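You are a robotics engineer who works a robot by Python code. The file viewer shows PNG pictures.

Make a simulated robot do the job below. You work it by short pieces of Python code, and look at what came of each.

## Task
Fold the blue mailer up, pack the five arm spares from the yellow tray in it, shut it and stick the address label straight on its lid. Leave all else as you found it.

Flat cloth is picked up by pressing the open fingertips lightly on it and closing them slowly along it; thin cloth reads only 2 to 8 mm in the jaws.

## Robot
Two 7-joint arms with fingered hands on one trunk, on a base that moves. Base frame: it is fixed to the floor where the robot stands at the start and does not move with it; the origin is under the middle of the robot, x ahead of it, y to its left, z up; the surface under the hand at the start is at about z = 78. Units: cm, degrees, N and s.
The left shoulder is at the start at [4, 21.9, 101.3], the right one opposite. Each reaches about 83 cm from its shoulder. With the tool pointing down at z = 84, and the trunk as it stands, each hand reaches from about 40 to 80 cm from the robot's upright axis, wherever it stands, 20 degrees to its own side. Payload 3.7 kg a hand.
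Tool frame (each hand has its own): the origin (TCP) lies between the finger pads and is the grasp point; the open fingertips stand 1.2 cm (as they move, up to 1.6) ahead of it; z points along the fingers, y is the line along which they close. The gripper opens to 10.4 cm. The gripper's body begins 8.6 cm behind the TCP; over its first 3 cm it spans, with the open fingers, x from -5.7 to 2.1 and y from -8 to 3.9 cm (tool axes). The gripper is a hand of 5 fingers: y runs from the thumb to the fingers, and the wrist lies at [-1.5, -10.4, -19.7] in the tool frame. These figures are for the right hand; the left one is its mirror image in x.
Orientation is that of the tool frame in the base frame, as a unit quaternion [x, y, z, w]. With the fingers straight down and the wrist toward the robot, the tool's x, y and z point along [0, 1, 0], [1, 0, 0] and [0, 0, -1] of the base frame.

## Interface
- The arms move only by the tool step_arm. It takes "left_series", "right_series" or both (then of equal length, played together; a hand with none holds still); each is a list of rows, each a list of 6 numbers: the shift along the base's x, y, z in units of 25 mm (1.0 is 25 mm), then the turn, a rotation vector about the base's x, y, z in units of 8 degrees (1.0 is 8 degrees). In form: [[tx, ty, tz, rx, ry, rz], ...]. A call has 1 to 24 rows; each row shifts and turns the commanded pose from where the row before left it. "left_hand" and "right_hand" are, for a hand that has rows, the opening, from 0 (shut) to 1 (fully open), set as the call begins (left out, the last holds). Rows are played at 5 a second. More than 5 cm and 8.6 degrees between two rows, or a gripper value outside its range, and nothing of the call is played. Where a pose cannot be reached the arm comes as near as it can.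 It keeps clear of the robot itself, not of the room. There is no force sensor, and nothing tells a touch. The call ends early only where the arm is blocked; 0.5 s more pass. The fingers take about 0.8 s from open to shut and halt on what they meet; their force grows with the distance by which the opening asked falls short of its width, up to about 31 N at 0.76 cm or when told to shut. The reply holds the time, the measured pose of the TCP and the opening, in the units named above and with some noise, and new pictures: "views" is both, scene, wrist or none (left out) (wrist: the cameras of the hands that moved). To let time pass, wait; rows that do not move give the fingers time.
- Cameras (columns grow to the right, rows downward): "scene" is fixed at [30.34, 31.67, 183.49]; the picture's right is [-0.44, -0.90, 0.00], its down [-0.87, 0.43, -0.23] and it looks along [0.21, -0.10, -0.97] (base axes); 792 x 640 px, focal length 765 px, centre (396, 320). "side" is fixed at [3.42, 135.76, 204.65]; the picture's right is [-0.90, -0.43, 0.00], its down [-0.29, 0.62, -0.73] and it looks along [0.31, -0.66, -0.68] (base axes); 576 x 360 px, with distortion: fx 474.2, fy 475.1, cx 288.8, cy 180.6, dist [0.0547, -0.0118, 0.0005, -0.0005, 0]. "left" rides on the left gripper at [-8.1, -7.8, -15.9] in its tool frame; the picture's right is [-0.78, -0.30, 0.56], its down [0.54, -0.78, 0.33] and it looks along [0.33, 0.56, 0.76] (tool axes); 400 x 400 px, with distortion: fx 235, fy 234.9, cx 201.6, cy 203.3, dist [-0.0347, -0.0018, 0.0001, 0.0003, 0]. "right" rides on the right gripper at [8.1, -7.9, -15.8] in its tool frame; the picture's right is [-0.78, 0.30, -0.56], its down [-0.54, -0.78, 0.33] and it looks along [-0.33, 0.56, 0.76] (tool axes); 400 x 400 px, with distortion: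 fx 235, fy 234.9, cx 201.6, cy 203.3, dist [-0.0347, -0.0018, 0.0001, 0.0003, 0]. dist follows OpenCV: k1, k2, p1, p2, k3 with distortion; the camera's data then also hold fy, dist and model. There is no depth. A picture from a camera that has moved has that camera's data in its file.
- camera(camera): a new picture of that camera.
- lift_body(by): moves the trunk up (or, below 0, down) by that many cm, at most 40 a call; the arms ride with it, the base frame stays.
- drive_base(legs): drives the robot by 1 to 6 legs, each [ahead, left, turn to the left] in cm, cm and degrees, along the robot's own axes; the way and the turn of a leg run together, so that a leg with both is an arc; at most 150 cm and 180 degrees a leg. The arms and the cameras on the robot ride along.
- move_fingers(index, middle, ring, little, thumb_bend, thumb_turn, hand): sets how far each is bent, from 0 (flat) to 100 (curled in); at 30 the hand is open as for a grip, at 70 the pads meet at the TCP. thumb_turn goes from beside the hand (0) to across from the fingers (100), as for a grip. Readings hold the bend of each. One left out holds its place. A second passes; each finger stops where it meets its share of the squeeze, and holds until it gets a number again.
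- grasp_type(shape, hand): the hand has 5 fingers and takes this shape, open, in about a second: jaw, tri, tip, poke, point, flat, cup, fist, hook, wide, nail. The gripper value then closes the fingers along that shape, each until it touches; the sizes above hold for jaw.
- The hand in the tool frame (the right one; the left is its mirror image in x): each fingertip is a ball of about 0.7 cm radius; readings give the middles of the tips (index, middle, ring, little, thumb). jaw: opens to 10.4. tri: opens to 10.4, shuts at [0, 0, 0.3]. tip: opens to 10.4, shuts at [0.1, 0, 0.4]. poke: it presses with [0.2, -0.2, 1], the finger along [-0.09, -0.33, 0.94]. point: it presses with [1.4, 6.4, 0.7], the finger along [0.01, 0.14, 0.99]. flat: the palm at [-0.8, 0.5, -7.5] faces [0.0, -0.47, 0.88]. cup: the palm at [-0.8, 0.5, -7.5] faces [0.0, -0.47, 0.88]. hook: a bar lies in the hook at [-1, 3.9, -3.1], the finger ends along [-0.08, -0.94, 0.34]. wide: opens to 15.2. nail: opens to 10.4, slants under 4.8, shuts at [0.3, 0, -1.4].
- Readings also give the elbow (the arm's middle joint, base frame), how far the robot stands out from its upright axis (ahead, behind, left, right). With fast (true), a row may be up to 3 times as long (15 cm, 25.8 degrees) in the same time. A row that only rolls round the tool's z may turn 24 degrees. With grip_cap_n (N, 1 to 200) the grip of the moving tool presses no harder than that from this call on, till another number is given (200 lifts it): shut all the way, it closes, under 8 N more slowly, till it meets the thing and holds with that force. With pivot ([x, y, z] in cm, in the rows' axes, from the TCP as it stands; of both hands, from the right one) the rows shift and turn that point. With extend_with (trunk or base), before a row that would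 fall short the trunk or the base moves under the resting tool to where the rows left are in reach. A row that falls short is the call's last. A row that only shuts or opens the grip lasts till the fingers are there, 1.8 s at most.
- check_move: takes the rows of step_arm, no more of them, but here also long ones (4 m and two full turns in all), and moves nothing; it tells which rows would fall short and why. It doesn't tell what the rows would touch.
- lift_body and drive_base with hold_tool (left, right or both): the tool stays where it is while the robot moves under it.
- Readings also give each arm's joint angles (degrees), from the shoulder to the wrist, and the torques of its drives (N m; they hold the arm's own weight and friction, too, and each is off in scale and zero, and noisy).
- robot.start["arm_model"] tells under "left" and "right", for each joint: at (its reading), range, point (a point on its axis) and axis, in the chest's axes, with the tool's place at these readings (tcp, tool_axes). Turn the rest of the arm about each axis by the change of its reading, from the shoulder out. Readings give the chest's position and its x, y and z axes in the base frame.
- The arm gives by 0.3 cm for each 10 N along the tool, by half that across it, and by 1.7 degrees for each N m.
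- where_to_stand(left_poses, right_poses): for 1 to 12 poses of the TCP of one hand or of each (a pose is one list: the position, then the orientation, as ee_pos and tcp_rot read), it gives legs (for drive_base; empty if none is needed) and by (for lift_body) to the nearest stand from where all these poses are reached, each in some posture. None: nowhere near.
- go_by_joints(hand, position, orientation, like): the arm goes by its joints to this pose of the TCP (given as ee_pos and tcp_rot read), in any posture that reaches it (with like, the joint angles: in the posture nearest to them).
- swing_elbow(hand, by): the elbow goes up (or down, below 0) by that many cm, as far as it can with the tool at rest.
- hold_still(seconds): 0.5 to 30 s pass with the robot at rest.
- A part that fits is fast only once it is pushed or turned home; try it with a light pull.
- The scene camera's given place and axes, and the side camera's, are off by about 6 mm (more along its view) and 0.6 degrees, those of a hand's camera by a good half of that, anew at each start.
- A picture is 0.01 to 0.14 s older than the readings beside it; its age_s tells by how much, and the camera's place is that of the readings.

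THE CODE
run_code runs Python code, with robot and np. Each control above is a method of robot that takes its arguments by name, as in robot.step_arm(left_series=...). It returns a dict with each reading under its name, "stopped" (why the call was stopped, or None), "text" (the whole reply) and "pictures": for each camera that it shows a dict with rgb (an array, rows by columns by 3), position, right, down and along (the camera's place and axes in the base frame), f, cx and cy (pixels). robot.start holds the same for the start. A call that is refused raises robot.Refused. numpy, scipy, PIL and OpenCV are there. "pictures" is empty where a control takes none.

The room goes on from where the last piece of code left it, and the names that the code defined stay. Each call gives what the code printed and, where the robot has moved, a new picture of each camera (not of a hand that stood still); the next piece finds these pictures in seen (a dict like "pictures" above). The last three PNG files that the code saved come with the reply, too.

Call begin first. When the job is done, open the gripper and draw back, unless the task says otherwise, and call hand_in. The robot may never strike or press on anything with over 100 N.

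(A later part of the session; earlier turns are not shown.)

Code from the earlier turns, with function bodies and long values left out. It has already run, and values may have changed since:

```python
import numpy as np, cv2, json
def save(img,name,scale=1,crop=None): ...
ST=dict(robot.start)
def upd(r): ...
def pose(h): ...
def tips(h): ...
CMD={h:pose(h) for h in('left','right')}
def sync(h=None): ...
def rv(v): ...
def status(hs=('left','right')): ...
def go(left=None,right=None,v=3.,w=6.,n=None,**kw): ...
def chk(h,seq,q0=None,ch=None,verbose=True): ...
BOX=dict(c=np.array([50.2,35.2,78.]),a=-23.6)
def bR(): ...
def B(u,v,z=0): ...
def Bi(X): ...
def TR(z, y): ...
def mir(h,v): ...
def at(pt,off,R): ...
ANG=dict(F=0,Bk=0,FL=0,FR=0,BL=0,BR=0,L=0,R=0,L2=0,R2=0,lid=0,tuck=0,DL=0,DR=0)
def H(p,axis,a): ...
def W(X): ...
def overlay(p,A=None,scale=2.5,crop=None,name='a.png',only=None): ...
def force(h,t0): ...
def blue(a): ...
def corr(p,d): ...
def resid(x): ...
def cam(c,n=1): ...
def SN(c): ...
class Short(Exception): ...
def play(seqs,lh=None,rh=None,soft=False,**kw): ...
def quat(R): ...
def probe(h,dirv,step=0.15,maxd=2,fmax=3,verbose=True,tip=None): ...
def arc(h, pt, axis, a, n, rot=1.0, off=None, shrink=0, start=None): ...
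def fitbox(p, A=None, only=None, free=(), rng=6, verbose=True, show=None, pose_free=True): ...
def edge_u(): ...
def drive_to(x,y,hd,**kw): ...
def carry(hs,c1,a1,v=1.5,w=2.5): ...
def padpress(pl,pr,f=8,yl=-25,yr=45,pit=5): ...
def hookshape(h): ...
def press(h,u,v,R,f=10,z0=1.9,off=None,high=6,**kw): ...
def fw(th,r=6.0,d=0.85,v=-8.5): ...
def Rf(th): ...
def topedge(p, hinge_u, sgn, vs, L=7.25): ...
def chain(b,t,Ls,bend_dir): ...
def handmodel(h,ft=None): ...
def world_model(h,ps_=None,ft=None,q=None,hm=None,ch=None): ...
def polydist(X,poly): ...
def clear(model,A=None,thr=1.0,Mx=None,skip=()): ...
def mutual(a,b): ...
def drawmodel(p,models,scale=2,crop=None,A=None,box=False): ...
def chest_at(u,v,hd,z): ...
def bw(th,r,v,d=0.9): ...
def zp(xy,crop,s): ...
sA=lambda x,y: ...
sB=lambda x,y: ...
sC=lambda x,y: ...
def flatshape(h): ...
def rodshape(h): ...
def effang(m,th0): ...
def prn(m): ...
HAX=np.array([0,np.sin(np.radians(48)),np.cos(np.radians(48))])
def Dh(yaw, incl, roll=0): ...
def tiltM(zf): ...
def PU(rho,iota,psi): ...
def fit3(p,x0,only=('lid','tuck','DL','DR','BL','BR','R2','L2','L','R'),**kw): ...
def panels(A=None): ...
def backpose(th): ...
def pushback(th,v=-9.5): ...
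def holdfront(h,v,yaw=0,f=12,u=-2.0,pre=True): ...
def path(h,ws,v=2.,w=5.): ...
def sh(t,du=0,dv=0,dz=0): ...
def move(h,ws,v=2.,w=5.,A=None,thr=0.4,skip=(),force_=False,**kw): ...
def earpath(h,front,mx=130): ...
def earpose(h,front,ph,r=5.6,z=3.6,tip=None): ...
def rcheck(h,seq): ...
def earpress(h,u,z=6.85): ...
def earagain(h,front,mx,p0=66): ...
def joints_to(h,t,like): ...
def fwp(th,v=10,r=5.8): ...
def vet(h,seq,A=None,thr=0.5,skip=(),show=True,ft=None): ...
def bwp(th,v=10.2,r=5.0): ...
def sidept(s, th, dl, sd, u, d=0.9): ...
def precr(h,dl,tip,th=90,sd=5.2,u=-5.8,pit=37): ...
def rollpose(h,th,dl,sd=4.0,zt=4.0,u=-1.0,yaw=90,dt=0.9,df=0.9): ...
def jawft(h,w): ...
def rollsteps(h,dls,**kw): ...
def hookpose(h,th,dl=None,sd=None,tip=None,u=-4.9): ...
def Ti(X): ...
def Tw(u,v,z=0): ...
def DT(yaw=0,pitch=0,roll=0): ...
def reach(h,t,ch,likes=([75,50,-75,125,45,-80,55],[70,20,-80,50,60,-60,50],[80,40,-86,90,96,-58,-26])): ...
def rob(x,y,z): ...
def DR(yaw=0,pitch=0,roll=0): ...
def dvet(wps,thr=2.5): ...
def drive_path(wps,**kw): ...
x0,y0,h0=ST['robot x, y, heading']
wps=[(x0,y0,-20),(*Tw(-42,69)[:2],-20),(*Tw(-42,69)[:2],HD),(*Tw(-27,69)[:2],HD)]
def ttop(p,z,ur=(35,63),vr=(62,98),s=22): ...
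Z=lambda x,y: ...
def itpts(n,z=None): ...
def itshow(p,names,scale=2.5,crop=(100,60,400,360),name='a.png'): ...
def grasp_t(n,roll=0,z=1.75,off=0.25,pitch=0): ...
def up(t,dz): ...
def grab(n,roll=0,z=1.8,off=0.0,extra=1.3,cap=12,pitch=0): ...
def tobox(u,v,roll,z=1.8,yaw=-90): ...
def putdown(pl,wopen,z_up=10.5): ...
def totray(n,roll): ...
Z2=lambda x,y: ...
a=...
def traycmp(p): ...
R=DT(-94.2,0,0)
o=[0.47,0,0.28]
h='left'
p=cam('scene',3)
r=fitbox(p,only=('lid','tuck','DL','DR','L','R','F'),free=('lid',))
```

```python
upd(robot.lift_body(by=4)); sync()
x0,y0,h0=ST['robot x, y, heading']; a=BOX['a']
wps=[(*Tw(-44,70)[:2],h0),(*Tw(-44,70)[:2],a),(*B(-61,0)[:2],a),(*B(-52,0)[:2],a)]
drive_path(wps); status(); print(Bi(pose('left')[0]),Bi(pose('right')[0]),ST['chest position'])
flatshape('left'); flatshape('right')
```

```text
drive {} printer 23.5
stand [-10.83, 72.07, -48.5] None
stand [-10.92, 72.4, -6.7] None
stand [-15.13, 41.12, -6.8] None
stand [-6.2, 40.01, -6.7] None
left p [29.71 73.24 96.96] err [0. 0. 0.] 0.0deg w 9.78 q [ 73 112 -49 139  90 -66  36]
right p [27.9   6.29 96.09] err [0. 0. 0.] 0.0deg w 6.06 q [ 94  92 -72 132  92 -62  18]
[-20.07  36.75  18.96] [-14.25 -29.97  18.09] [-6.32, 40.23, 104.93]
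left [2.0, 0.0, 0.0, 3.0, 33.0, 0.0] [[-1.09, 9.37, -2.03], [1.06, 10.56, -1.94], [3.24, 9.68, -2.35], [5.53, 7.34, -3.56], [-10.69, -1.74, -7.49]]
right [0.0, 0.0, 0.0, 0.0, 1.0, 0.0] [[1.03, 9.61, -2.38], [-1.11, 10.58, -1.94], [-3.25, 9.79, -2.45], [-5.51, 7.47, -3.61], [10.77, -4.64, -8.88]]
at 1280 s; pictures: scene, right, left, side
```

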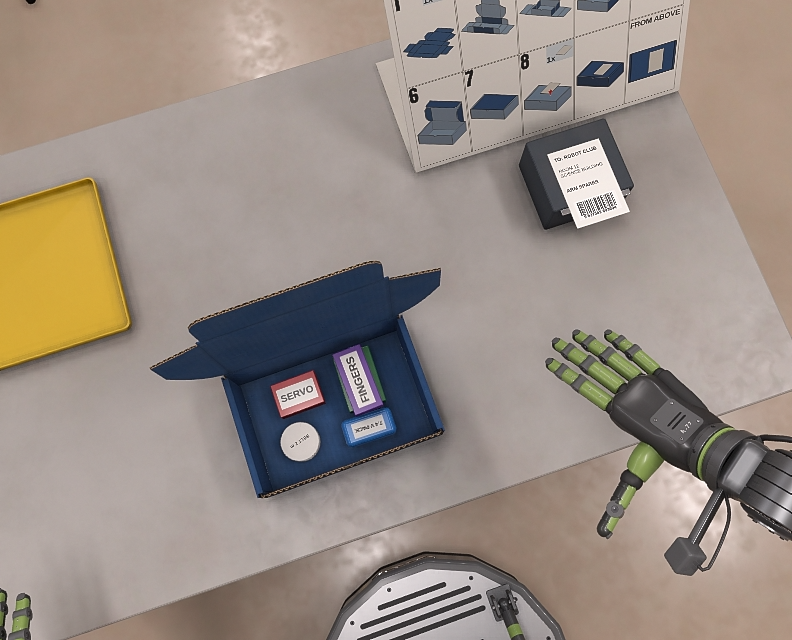

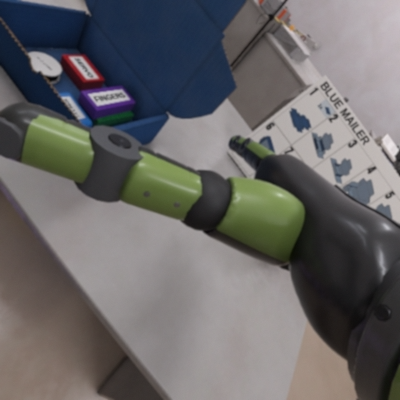

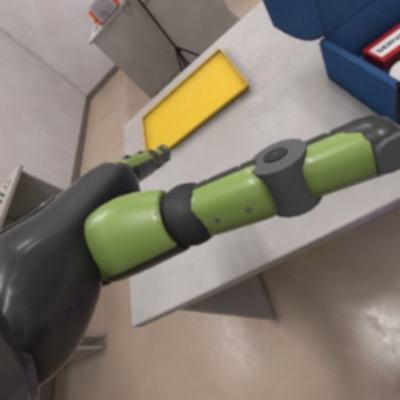

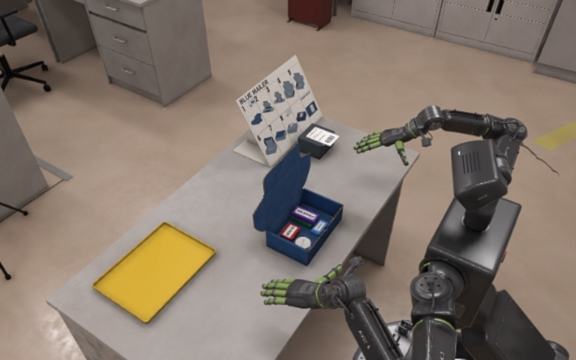

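```python
for h in ('left','right'): upd(robot.grasp_type(shape='flat',hand=h))
upd(robot.hold_still(seconds=0.8)); print(ST['left_bend'],ST['left_fingertips'],ST['right_fingertips'])
FT_=np.array([0,0.761,0.649]); NT_=np.array([0,-0.649,0.761]); MID=np.array([-1.1,10.58,-1.94])
def FR_(f,n):
    f=np.array(f,float); f/=np.linalg.norm(f); n=np.array(n,float); n-=f*(n@f); n/=np.linalg.norm(n)
    return bR()@np.array([f,n,np.cross(f,n)]).T@np.linalg.inv(np.array([FT_,NT_,np.cross(FT_,NT_)]).T)
def lidfr(lid=None):
    g=np.radians(ANG['Bk']+(ANG['lid'] if lid is None else lid)); b=np.radians(ANG['Bk'])
    return np.array([7.95+7.3*np.cos(b),0,0.1+7.3*np.sin(b)]),np.array([np.cos(g),0,np.sin(g)]),np.array([np.sin(g),0,-np.cos(g)])  # hinge, along lid, outward
def dustpose(h,be,lid=-4,sg=25,d=1.5,l=9.6,pre=0.0,out=0):
    s=1 if h=='left' else -1; Hh,e,o=lidfr(lid); ev=np.array([0,s,0.]); b,g=np.radians([be,sg])
    r=-o*np.sin(b)+ev*np.cos(b); n=o*np.cos(b)+ev*np.sin(b); f=o*np.cos(g)-ev*np.sin(g); m=o*np.sin(g)+ev*np.cos(g); c=Hh+e*l+ev*11.2; ps=be-(90-sg)
    T=c+6.35*r+0.15*n+0.97*m+d*f if ps<0 else c+(6.35-d-0.72*np.radians(ps))*r+(0.87+0.25*max(0,1-ps/16))*n
    return at(B(*(T+(out-pre)*m)),mir(h,MID),FR_(f,-m))
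for be in (0,30,65,90,125):
    for h in ('left','right'):
        t=dustpose(h,be); print(be,Bi(t[0]+t[1]@mir(h,MID)).round(1),end=' '); vet(h,path(h,[dustpose(h,0,out=6),t],4,8)[-1:],dict(DL=be,DR=be,lid=-4),0.5)
for h in ('left','right'):
    seq=path(h,[sh(dustpose(h,0,out=8),-8,0,2),dustpose(h,0,out=4),dustpose(h,0,out=1.5)],2.5,6); vet(h,seq); chk(h,seq+[dustpose(h,b) for b in range(0,126,10)])
```

```text
[1.0, 0.0, 0.0, 0.0, 32.0, 0.0] [[-1.11, 9.37, -2.12], [1.06, 10.56, -1.94], [3.24, 9.68, -2.35], [5.56, 7.58, -3.56], [-4.1, 5.63, -4.71]] [[1.03, 9.61, -2.38], [-1.11, 10.58, -1.94], [-3.25, 9.79, -2.45], [-5.51, 7.47, -3.61], [4.1, 5.68, -4.71]]
0 [10.8 17.8 16.8] vet left ik 0.01  {'DL:index3': -0.2, 'DL:ring3': -0.1, 'DL:middle2': 0.1, 'DL:middle3': 0.2, 'DL:ring2': 0.4} other (43.8, 'thumb1', 'index3') printer 55.3
0 [ 10.8 -17.8  16.8] vet right ik 0.00  {'DR:ring3': 0.0, 'DR:middle2': 0.1, 'DR:index3': 0.1, 'DR:middle3': 0.2} other (45.0, 'upper', 'upper') printer 17.9
30 [ 7.6 17.  17.1] vet left ik 0.00  {'DL:index3': -0.2, 'DL:ring3': -0.0, 'DL:middle2': 0.2, 'DL:middle3': 0.3} other (42.4, 'thumb1', 'thumb3') printer 54.8
30 [  7.6 -17.   17.1] vet right ik 0.00  {'DR:index3': 0.1, 'DR:ring3': 0.1, 'DR:middle2': 0.2, 'DR:middle3': 0.3} other (44.8, 'upper', 'upper') printer 20.1
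65 [ 5.  14.3 17.3] vet left ik 0.01  {'DL:index3': -0.4, 'DL:ring3': -0.0, 'DL:middle3': 0.2, 'DL:middle2': 0.3} other (39.2, 'thumb1', 'thumb3') printer 52.4
65 [  5.  -14.3  17.3] vet right ik 0.00  {'DR:index3': -0.0, 'DR:ring3': 0.1, 'DR:middle3': 0.2, 'DR:middle2': 0.3} other (44.9, 'upper', 'upper') printer 23.7
90 [ 4.4 12.1 17.4] vet left ik 0.01  {'DL:index3': -0.1, 'DL:middle3': -0.0, 'DL:ring3': 0.2} other (36.9, 'thumb1', 'thumb3') printer 50.4
90 [  4.4 -12.1  17.4] vet right ik 0.00  {'DR:middle3': -0.0, 'DR:index3': 0.2, 'DR:ring3': 0.3} other (44.7, 'upper', 'upper') printer 25.8
125 [ 5.1  9.6 17.3] vet left ik 0.00  {'DL:middle3': 0.0} other (34.6, 'thumb1', 'thumb3') printer 47.8
125 [ 5.1 -9.6 17.3] vet right ik 0.00  {'DR:middle3': 0.0} other (43.7, 'thumb1', 'thumb3') printer 27.6
vet left ik 0.02  {} other (45.2, 'thumb1', 'index3') printer 56.7
left max err 0.02 q [ 81.  61. -98. 131. 160.  34.  13.]
vet right ik 0.02  {} other (45.1, 'upper', 'upper') printer 14.1
right max err 0.02 q [ 79.  59. -96. 130. 162.  34.  11.]
at 1283 s; pictures: scene, right, left, side
```

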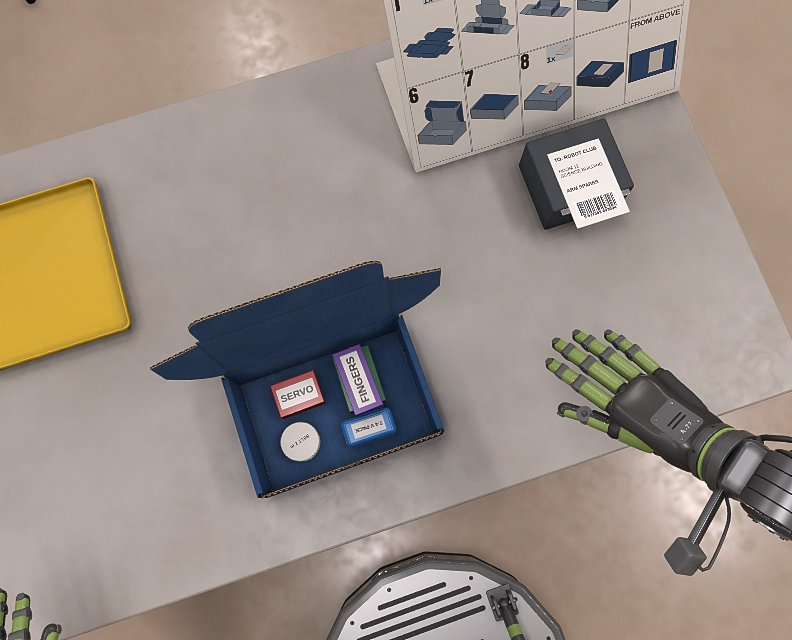

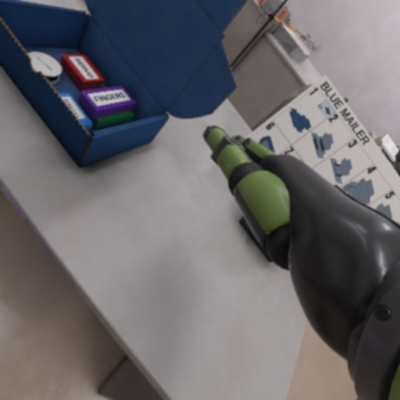

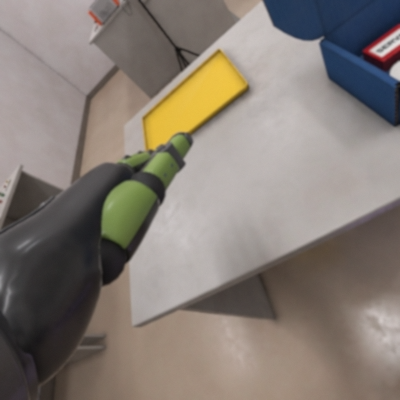

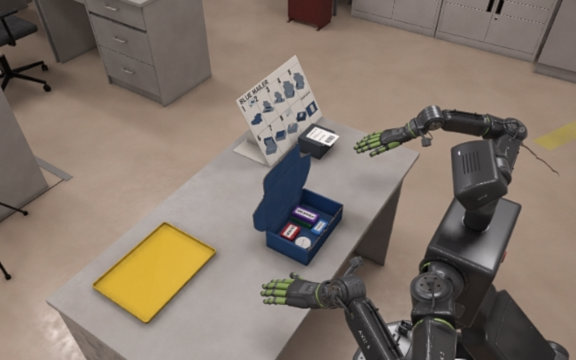

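```python
HS=('left','right')
def both(fn,v=2.,w=5.,n=None):
    return go(left=fn('left'),right=fn('right'),v=v,w=w,n=n)
both(lambda h:sh(dustpose(h,0,out=8),-8,0,2),v=2.5,w=6); both(lambda h:dustpose(h,0,lid=-2.4,out=4)); both(lambda h:dustpose(h,0,lid=-2.4,out=0.6),v=1)
status()
for h in HS: print(rcheck(h,[dustpose(h,b) for b in range(0,126,10)]))
p=cam('scene',2); overlay(p,None,2.4,(100,220,520,520),'s.png',only=('DL','DR','lid'))
save(np.hstack([overlay(cam(h,1),None,1.8,None,None,only=('DL','DR','lid')) for h in HS]),'w.png')
```

```text
left p [48.3  47.86 96.72] err [ 0.07 -0.01  0.2 ] 0.3deg w 0.01 q [ 86  69 -99 117 143  14  34]
right p [45.38 20.75 96.58] err [0.25 0.   0.06] 0.4deg w 0.0 q [ 79  67 -90 116 150  12  25]
True
True
at 1291 s; pictures: scene, right, left, side, s.png, w.png
```

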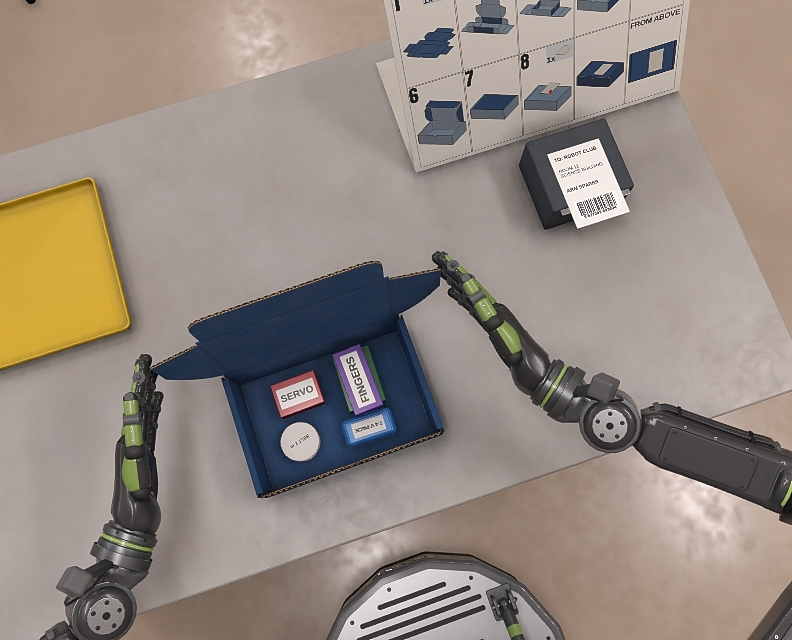

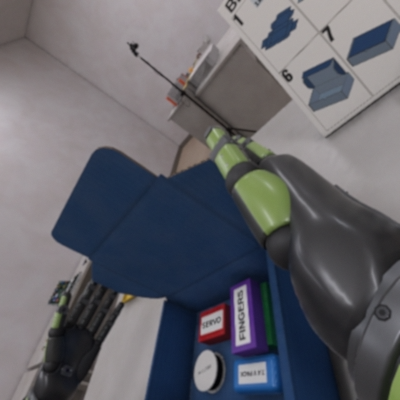

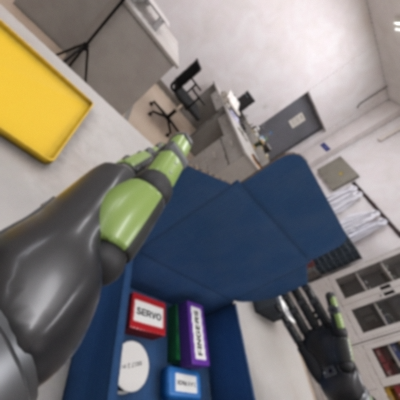

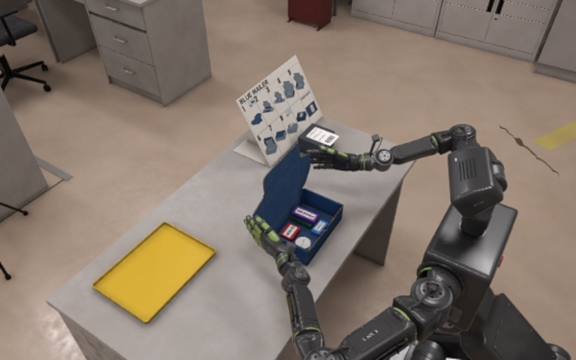

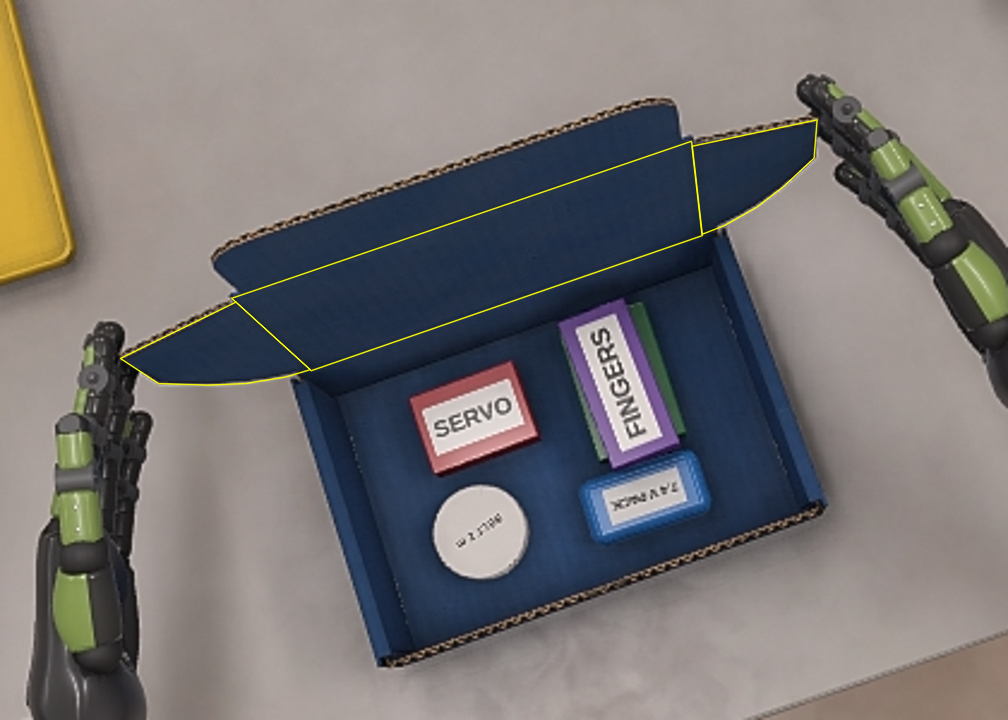

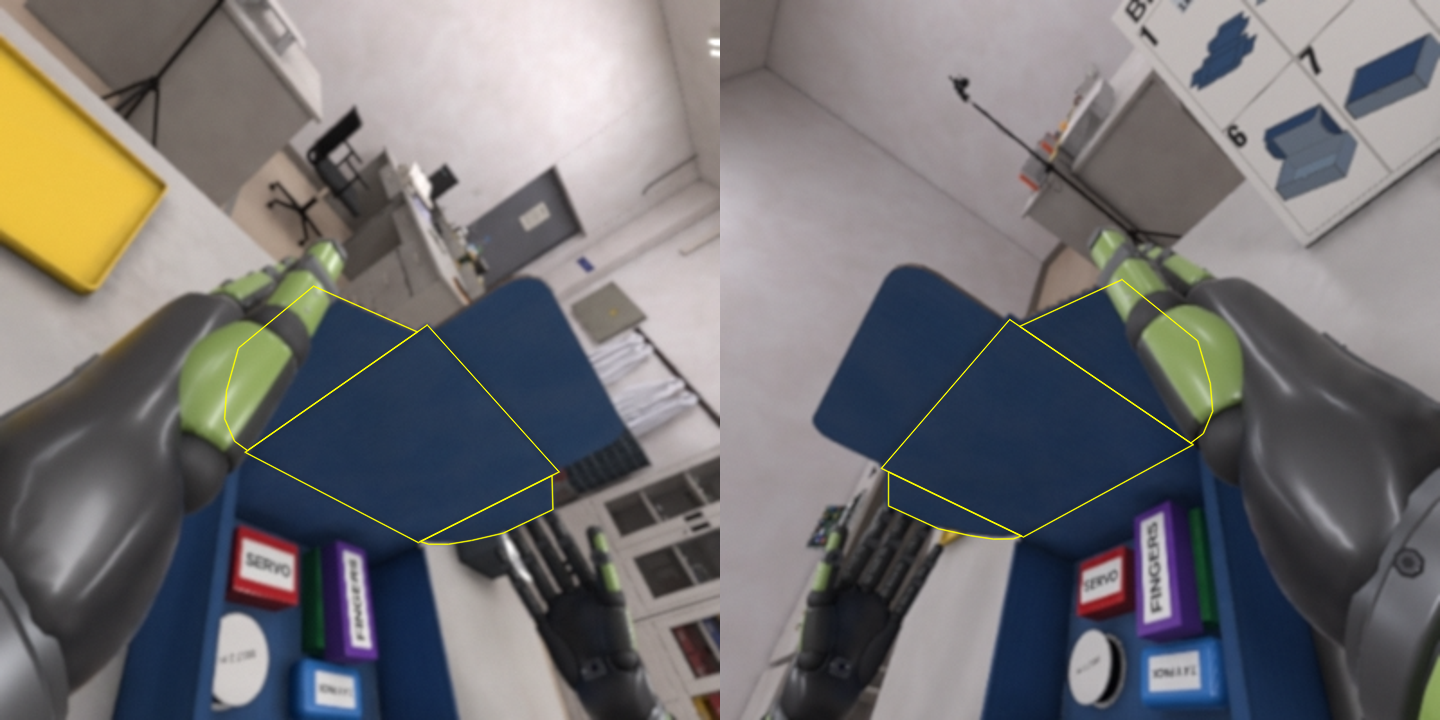

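```python
T0={h:np.array(ST[h+'_joint torques']) for h in HS}
def dstep(be,pre,lid=-3,n=1):
    both(lambda h:dustpose(h,be,lid=lid,pre=pre),n=n); print(be,[ (force(h,T0[h])@bR()).round(1).tolist() for h in HS],ST['left_bend'],ST['right_bend'])
for be,pre in ((0,0.1),(6,0.25),(12,0.35),(18,0.4),(24,0.4)): dstep(be,pre)
p=cam('scene',1); overlay(p,dict(DL=24,DR=24),2.4,(100,220,520,520),'s.png',only=('DL','DR','lid','F'))
```

```text
0 [[-1.5, 0.5, 1.0], [-1.5, -2.0, 0.7]] [0.0, 0.0, 0.0, 0.0, 70.0, 0.0] [0.0, 0.0, 0.0, 0.0, 70.0, 0.0]
6 [[-3.9, 3.8, 1.4], [-1.2, -2.8, 1.0]] [0.0, 0.0, 0.0, 0.0, 70.0, 0.0] [0.0, 0.0, 0.0, 0.0, 70.0, 0.0]
12 [[-3.6, 5.3, 1.5], [-3.1, -4.8, 1.0]] [0.0, 0.0, 0.0, 0.0, 70.0, 0.0] [0.0, 0.0, 0.0, 0.0, 70.0, 0.0]
18 [[-1.7, 4.9, 1.4], [-3.3, -6.9, 0.9]] [0.0, 0.0, 0.0, 0.0, 70.0, 0.0] [0.0, 0.0, 0.0, 0.0, 70.0, 0.0]
24 [[-2.6, 8.6, 1.3], [-3.7, -8.4, 1.1]] [1.0, 0.0, 1.0, 0.0, 70.0, 0.0] [0.0, 0.0, 0.0, 0.0, 70.0, 0.0]
at 1294 s; pictures: scene, right, left, side, s.png
```

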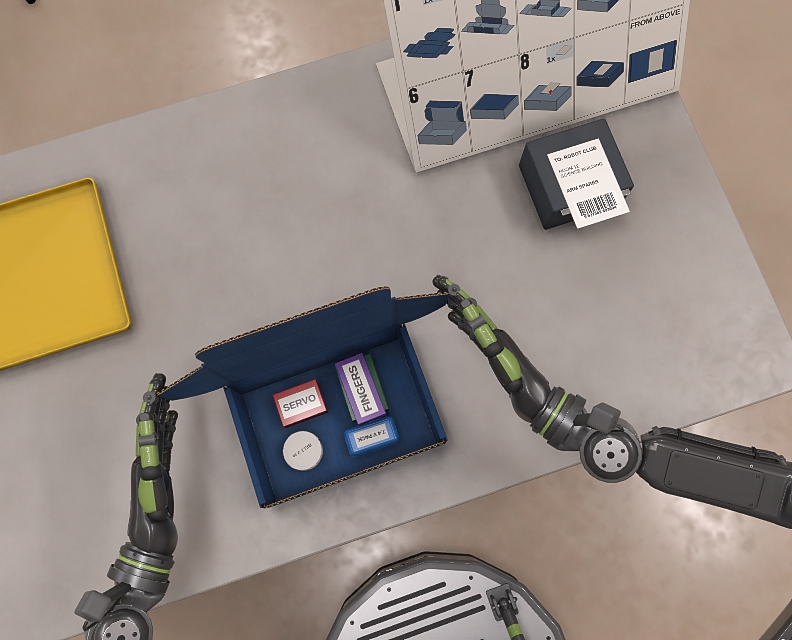

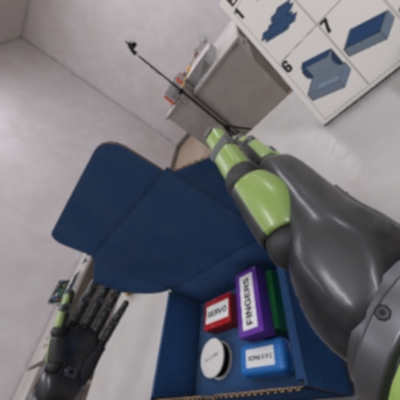

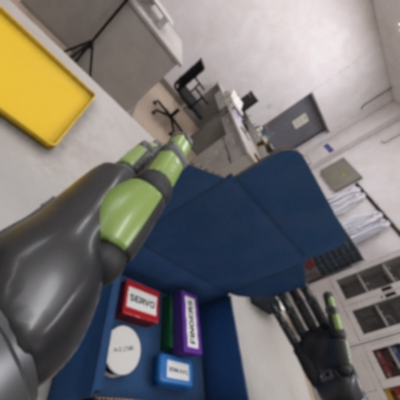

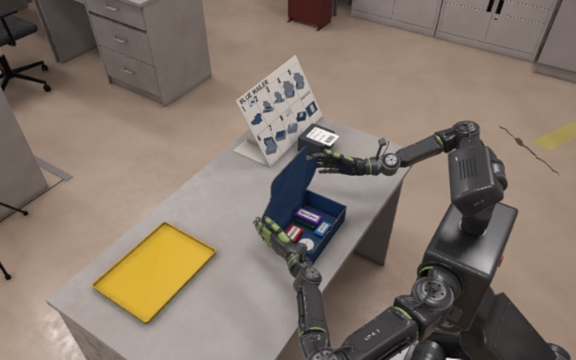

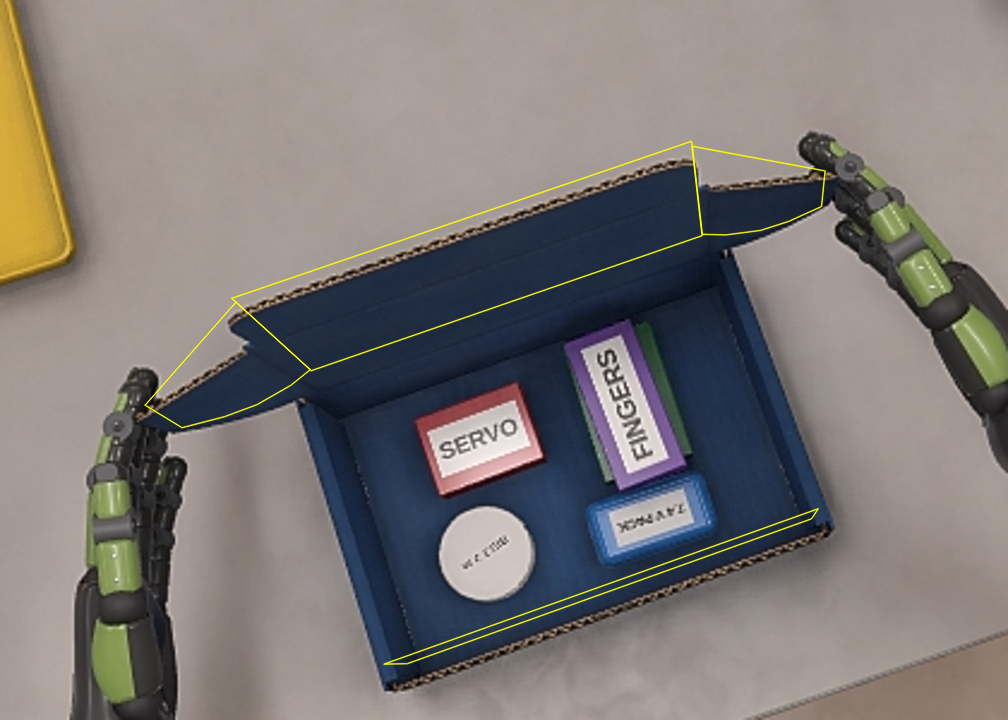

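```python
def inw(d,du=0):
    both(lambda h:sh(CMD[h],du,-d*(1 if h=='left' else -1),0),n=1)
    M={h:Bi(tips(h)[1]) for h in HS}; print([M[h].round(2).tolist() for h in HS],[(force(h,T0[h])@bR()).round(1).tolist() for h in HS])
for i in range(3): inw(0.35,-0.1)
p=cam('scene',1); overlay(p,dict(DL=24,DR=24),2.4,(100,220,520,520),'s.png',only=('F',))
```

```text
[[7.82, 16.99, 16.95], [8.1, -17.18, 16.96]] [[-1.6, 10.5, 2.0], [-2.6, -11.2, 1.5]]
[[7.91, 16.91, 17.11], [7.91, -17.05, 16.91]] [[-2.4, 13.2, 2.3], [-1.5, -12.1, 1.6]]
[[7.66, 16.63, 17.03], [7.71, -16.99, 16.87]] [[-2.8, 14.4, 2.9], [-4.2, -14.6, 2.9]]
at 1297 s; pictures: scene, right, left, side, s.png
```

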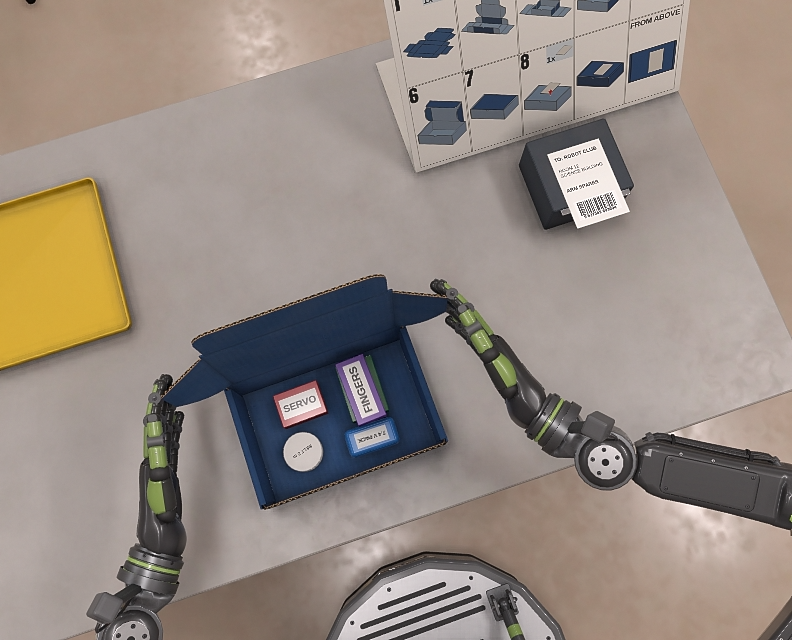

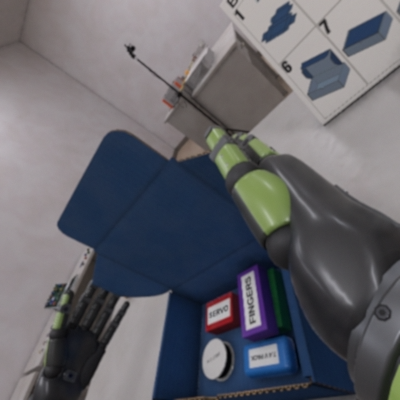

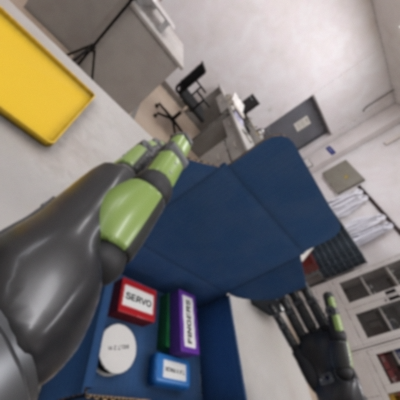

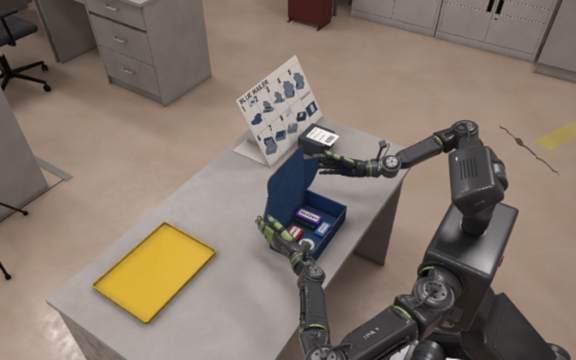

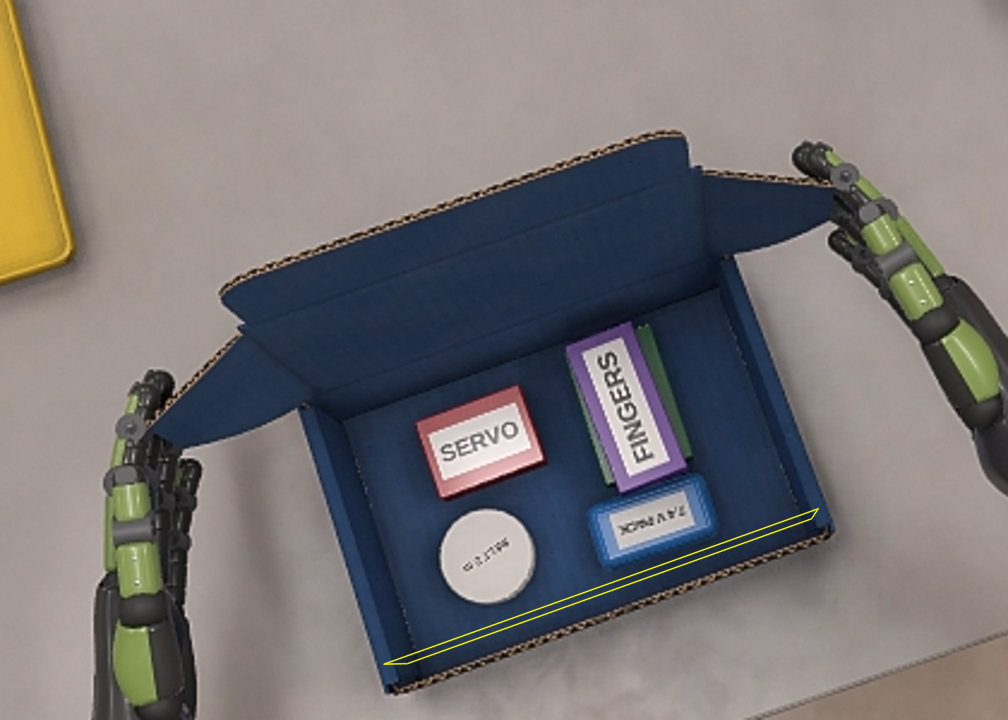

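```python
BOX['c']=B(-1.5,0,0); p=cam('scene',2)
r=fitbox(p,A=dict(DL=20,DR=20,lid=-3),only=('lid','tuck','DL','DR','L','R','F'),free=('lid','DL','DR')); ANG.update(r)
overlay(p,None,2.4,(100,220,520,520),'s.png')
for h in HS: print(Bi(tips(h)[1]),Bi(CMD[h][0]+CMD[h][1]@mir(h,MID)),[Bi((lambda t:t[0]+t[1]@mir(h,MID))(dustpose(h,b,lid=-4,d=2.1,pre=0.9))).round(1).tolist() for b in (20,30,40)])
```

```text
BOX [44.04 34.69 78.  ] -6.36 n 134 med 0.41 {'lid': -2.1, 'DL': 19.4, 'DR': 17.7}
[ 9.16 16.53 17.03] [ 9.1  15.79 17.03] [[8.8, 16.4, 17.0], [7.8, 16.0, 17.1], [6.9, 15.3, 17.1]]
[  9.11 -17.09  16.87] [  9.01 -16.    17.03] [[8.8, -16.4, 17.0], [7.8, -16.0, 17.1], [6.9, -15.3, 17.1]]
at 1297 s; pictures: s.png
```

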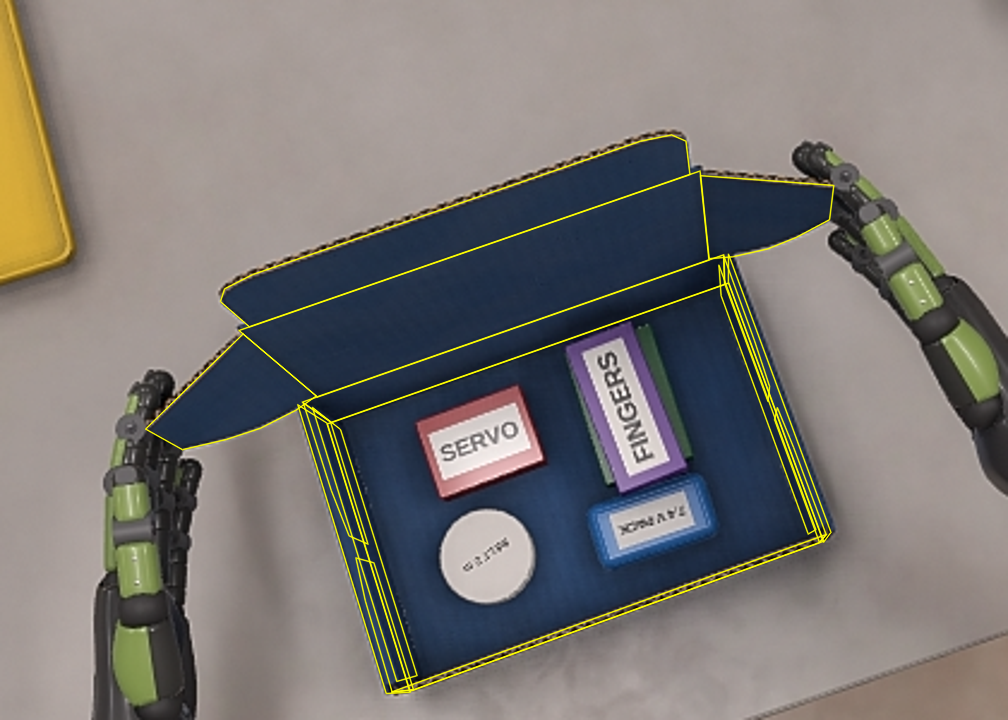

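```python
def dpose(h,be,d=2.5,pre=None,lid=-4.5): return dustpose(h,be,lid=lid,d=d,pre=np.interp(be,[20,40,65,90],[1.45,1.3,0.9,0.6]) if pre is None else pre)
def dlook(A,name='s.png',fit=True):
    p=cam('scene',2)
    if fit: r=fitbox(p,A=A,only=('lid','tuck','DL','DR','L','R','F'),free=tuple(A)); ANG.update(r)
    overlay(p,None if fit else A,2.4,(100,220,520,520),name,only=('lid','tuck','DL','DR','F')); return p
for grp in ((25,30,35,40,45),(52,59,66,73)):
    play({h:[dpose(h,b) for b in grp] for h in HS}); print([Bi(tips(h)[1]).round(2).tolist() for h in HS],[(force(h,T0[h])@bR()).round(1).tolist() for h in HS])
    dlook(dict(DL=grp[-1],DR=grp[-1],lid=-4),'s%d.png'%grp[-1],fit=False)
```

```text
[[6.82, 14.57, 17.22], [6.96, -15.0, 17.12]] [[-4.6, 8.4, 4.2], [-4.3, -7.9, 2.1]]
[[5.57, 12.7, 17.24], [5.67, -12.87, 17.05]] [[-2.5, 7.8, 1.8], [-3.9, -10.9, 3.4]]
at 1300 s; pictures: scene, right, left, side, s45.png, s73.png
```

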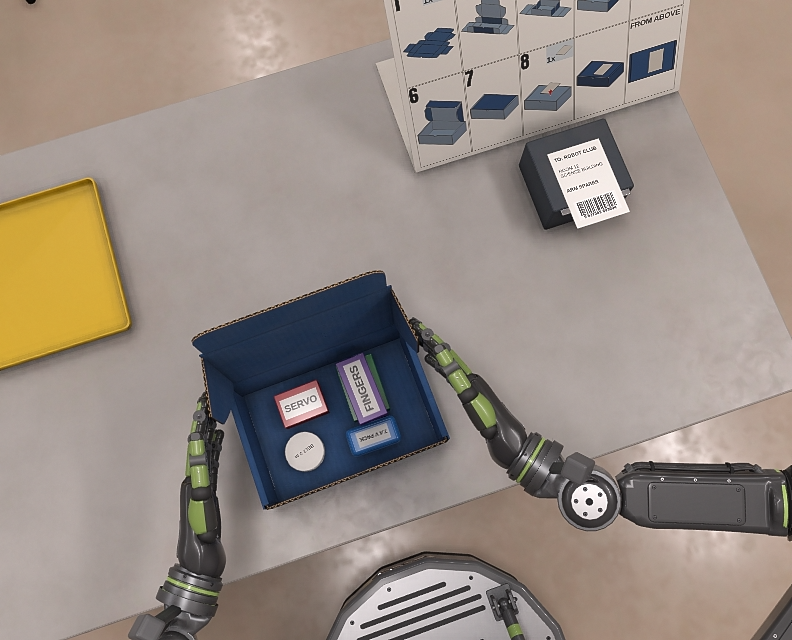

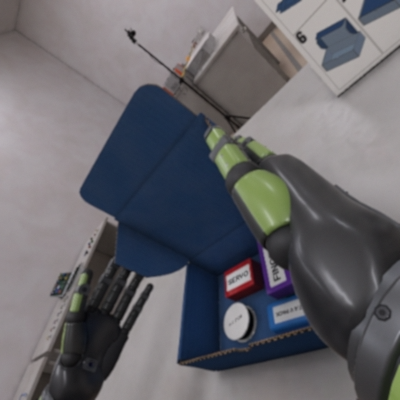

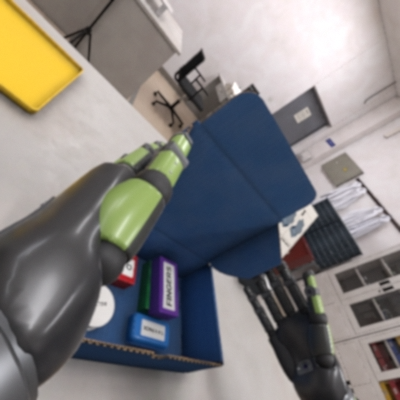

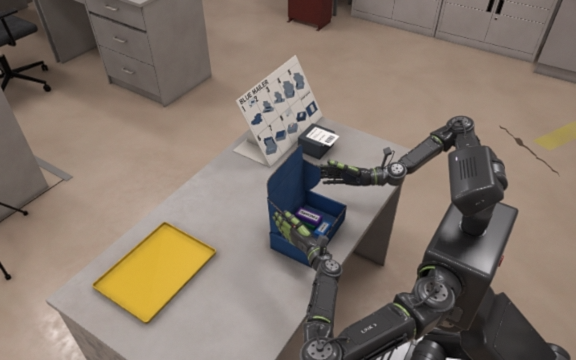

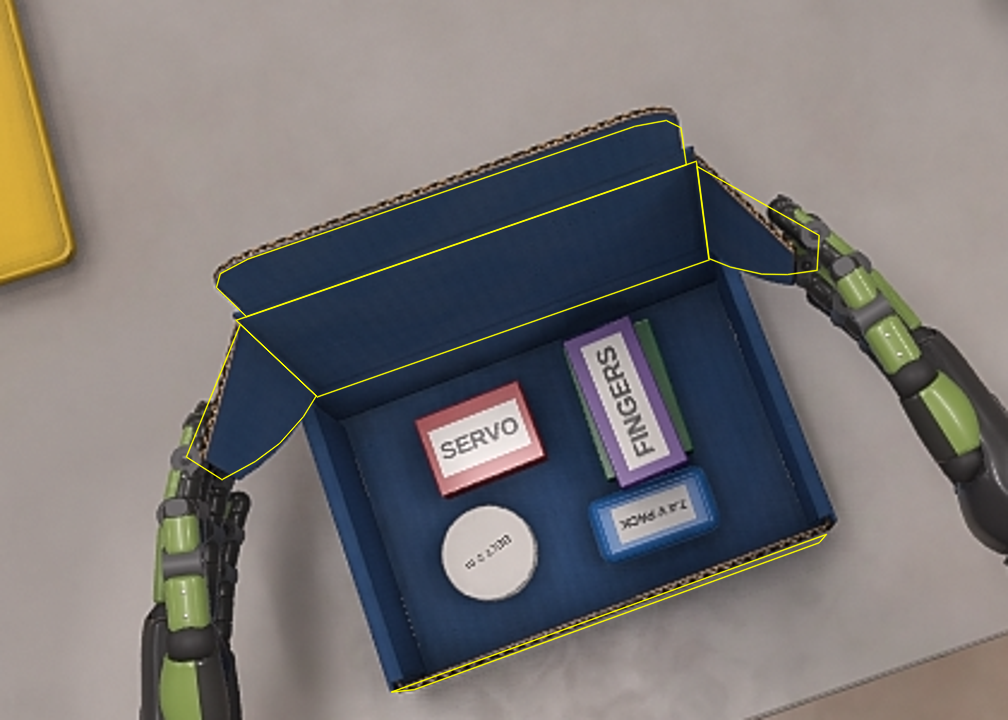

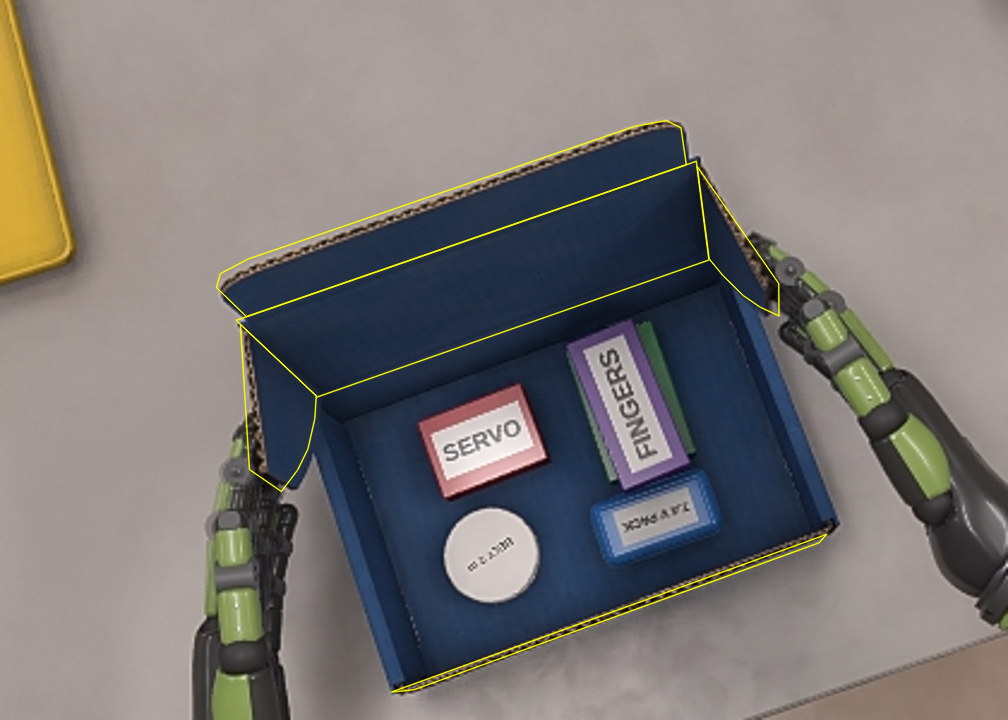

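```python
dlook(dict(DL=77,DR=77,lid=-3.5),'s0.png')
play({h:[dustpose(h,b,lid=-4,d=2.2,out=o) for b,o in ((65,0),(55,0.3),(45,0.6),(38,1.2),(35,2.5))] for h in HS})
dlook(dict(DL=46,DR=46,lid=-3),'s1.png')
```

```text
BOX [43.88 34.46 78.  ] -5.54 n 108 med 0.38 {'DL': 75.0, 'DR': 83.0, 'lid': -3.1}
BOX [43.92 34.55 78.  ] -5.06 n 140 med 0.50 {'DL': 45.3, 'DR': 47.6, 'lid': -2.8}
at 1302 s; pictures: scene, right, left, side, s0.png, s1.png
```

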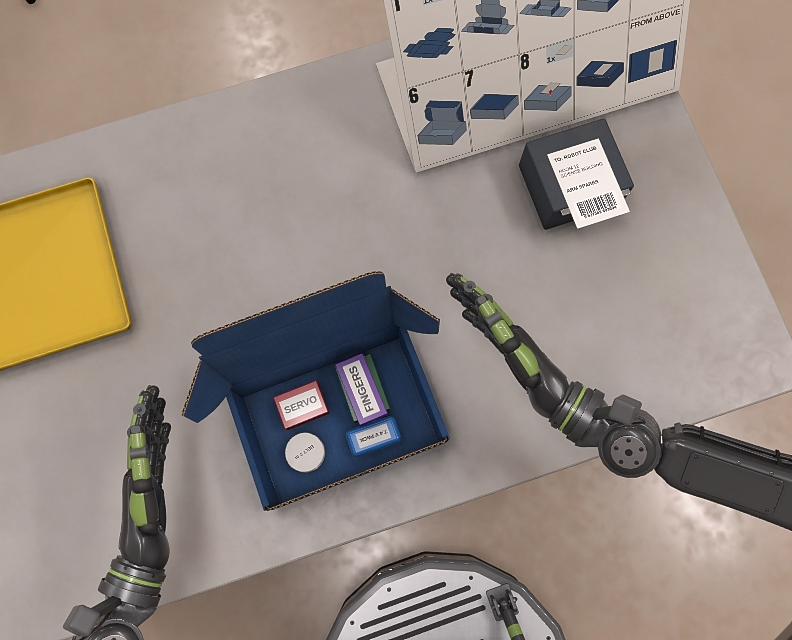

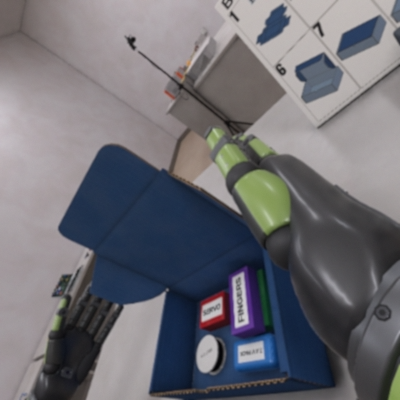

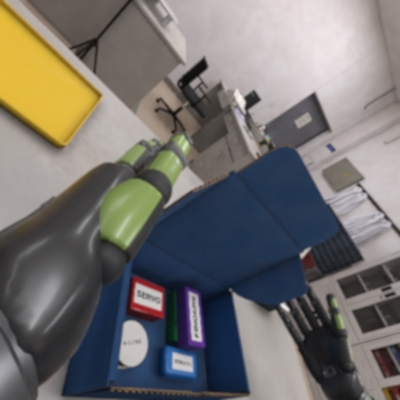

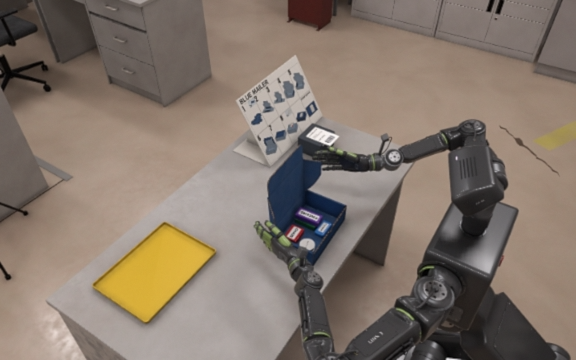

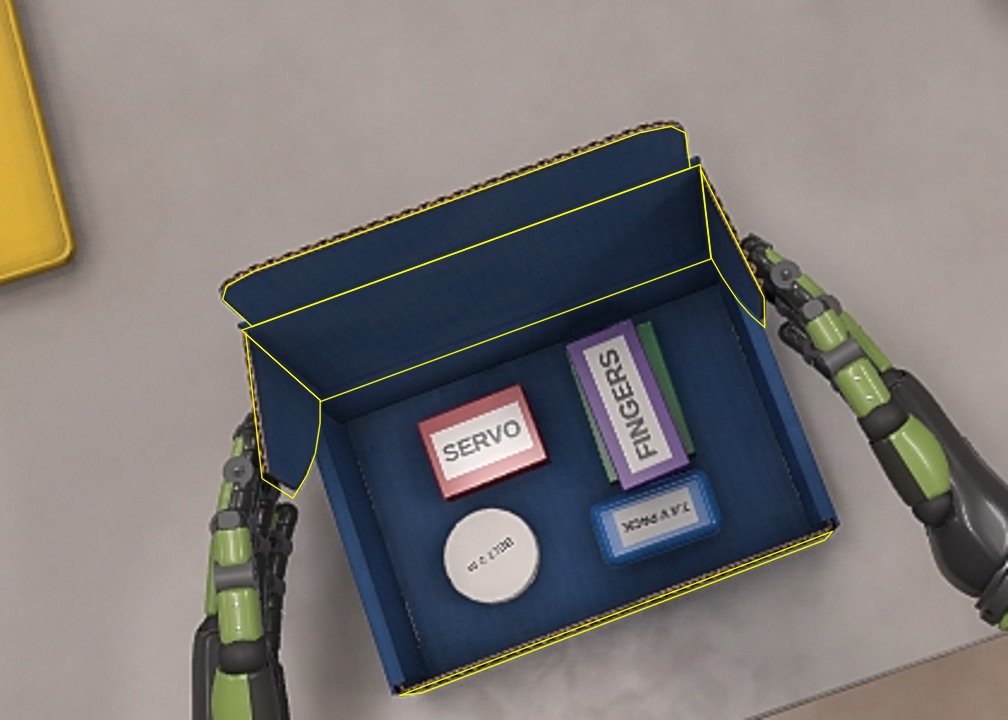

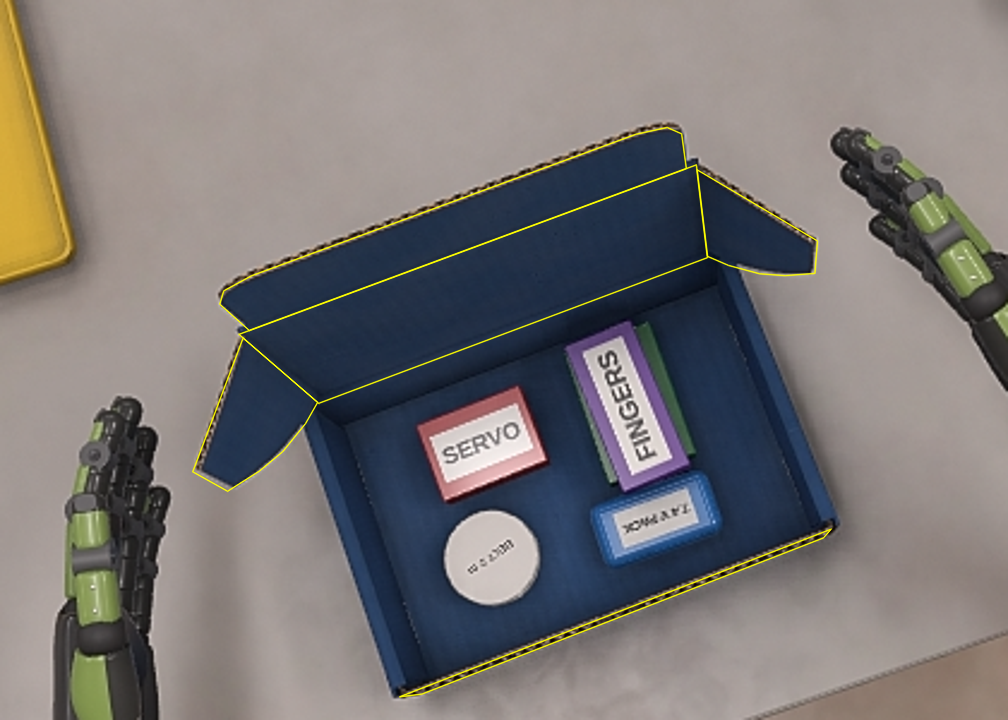

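```python
def dfold(b0,mx,d=1.4,pre=0.55):
    both(lambda h:dustpose(h,b0,lid=-3,d=d,out=1.0),v=1)
    bs=list(np.arange(b0,mx,6))+[mx,mx]
    play({h:[dustpose(h,b,lid=-3.5,d=d,pre=np.interp(b,[b0,b0+25],[0.2,pre])) for b in bs] for h in HS})
    print([Bi(tips(h)[1]).round(2).tolist() for h in HS],[(force(h,T0[h])@bR()).round(1).tolist() for h in HS])
    dlook(dict(DL=mx,DR=mx,lid=-3.5),'s0.png',fit=False)
    play({h:[dustpose(h,b,lid=-3,d=d,out=o) for b,o in ((mx-8,-0.2),(mx-16,0),(mx-24,0.1),(mx-32,0.3),(mx-38,1.0),(mx-40,2.5))] for h in HS})
    dlook(dict(DL=mx-31,DR=mx-31,lid=-3),'s1.png')
dfold(46,120)
save(np.hstack([overlay(cam(h,1),None,1.8,None,None,only=('DL','DR','lid')) for h in HS]),'w.png')
```

```text
[[4.6, 9.49, 17.32], [4.64, -9.37, 17.26]] [[-1.4, 8.3, 2.3], [-5.0, -9.4, 2.9]]
BOX [43.73 34.54 78.  ] -5.99 n 75 med 0.56 {'DL': 85.3, 'DR': 80.0, 'lid': -1.3}
at 1309 s; pictures: scene, right, left, side, s0.png, s1.png, w.png
```

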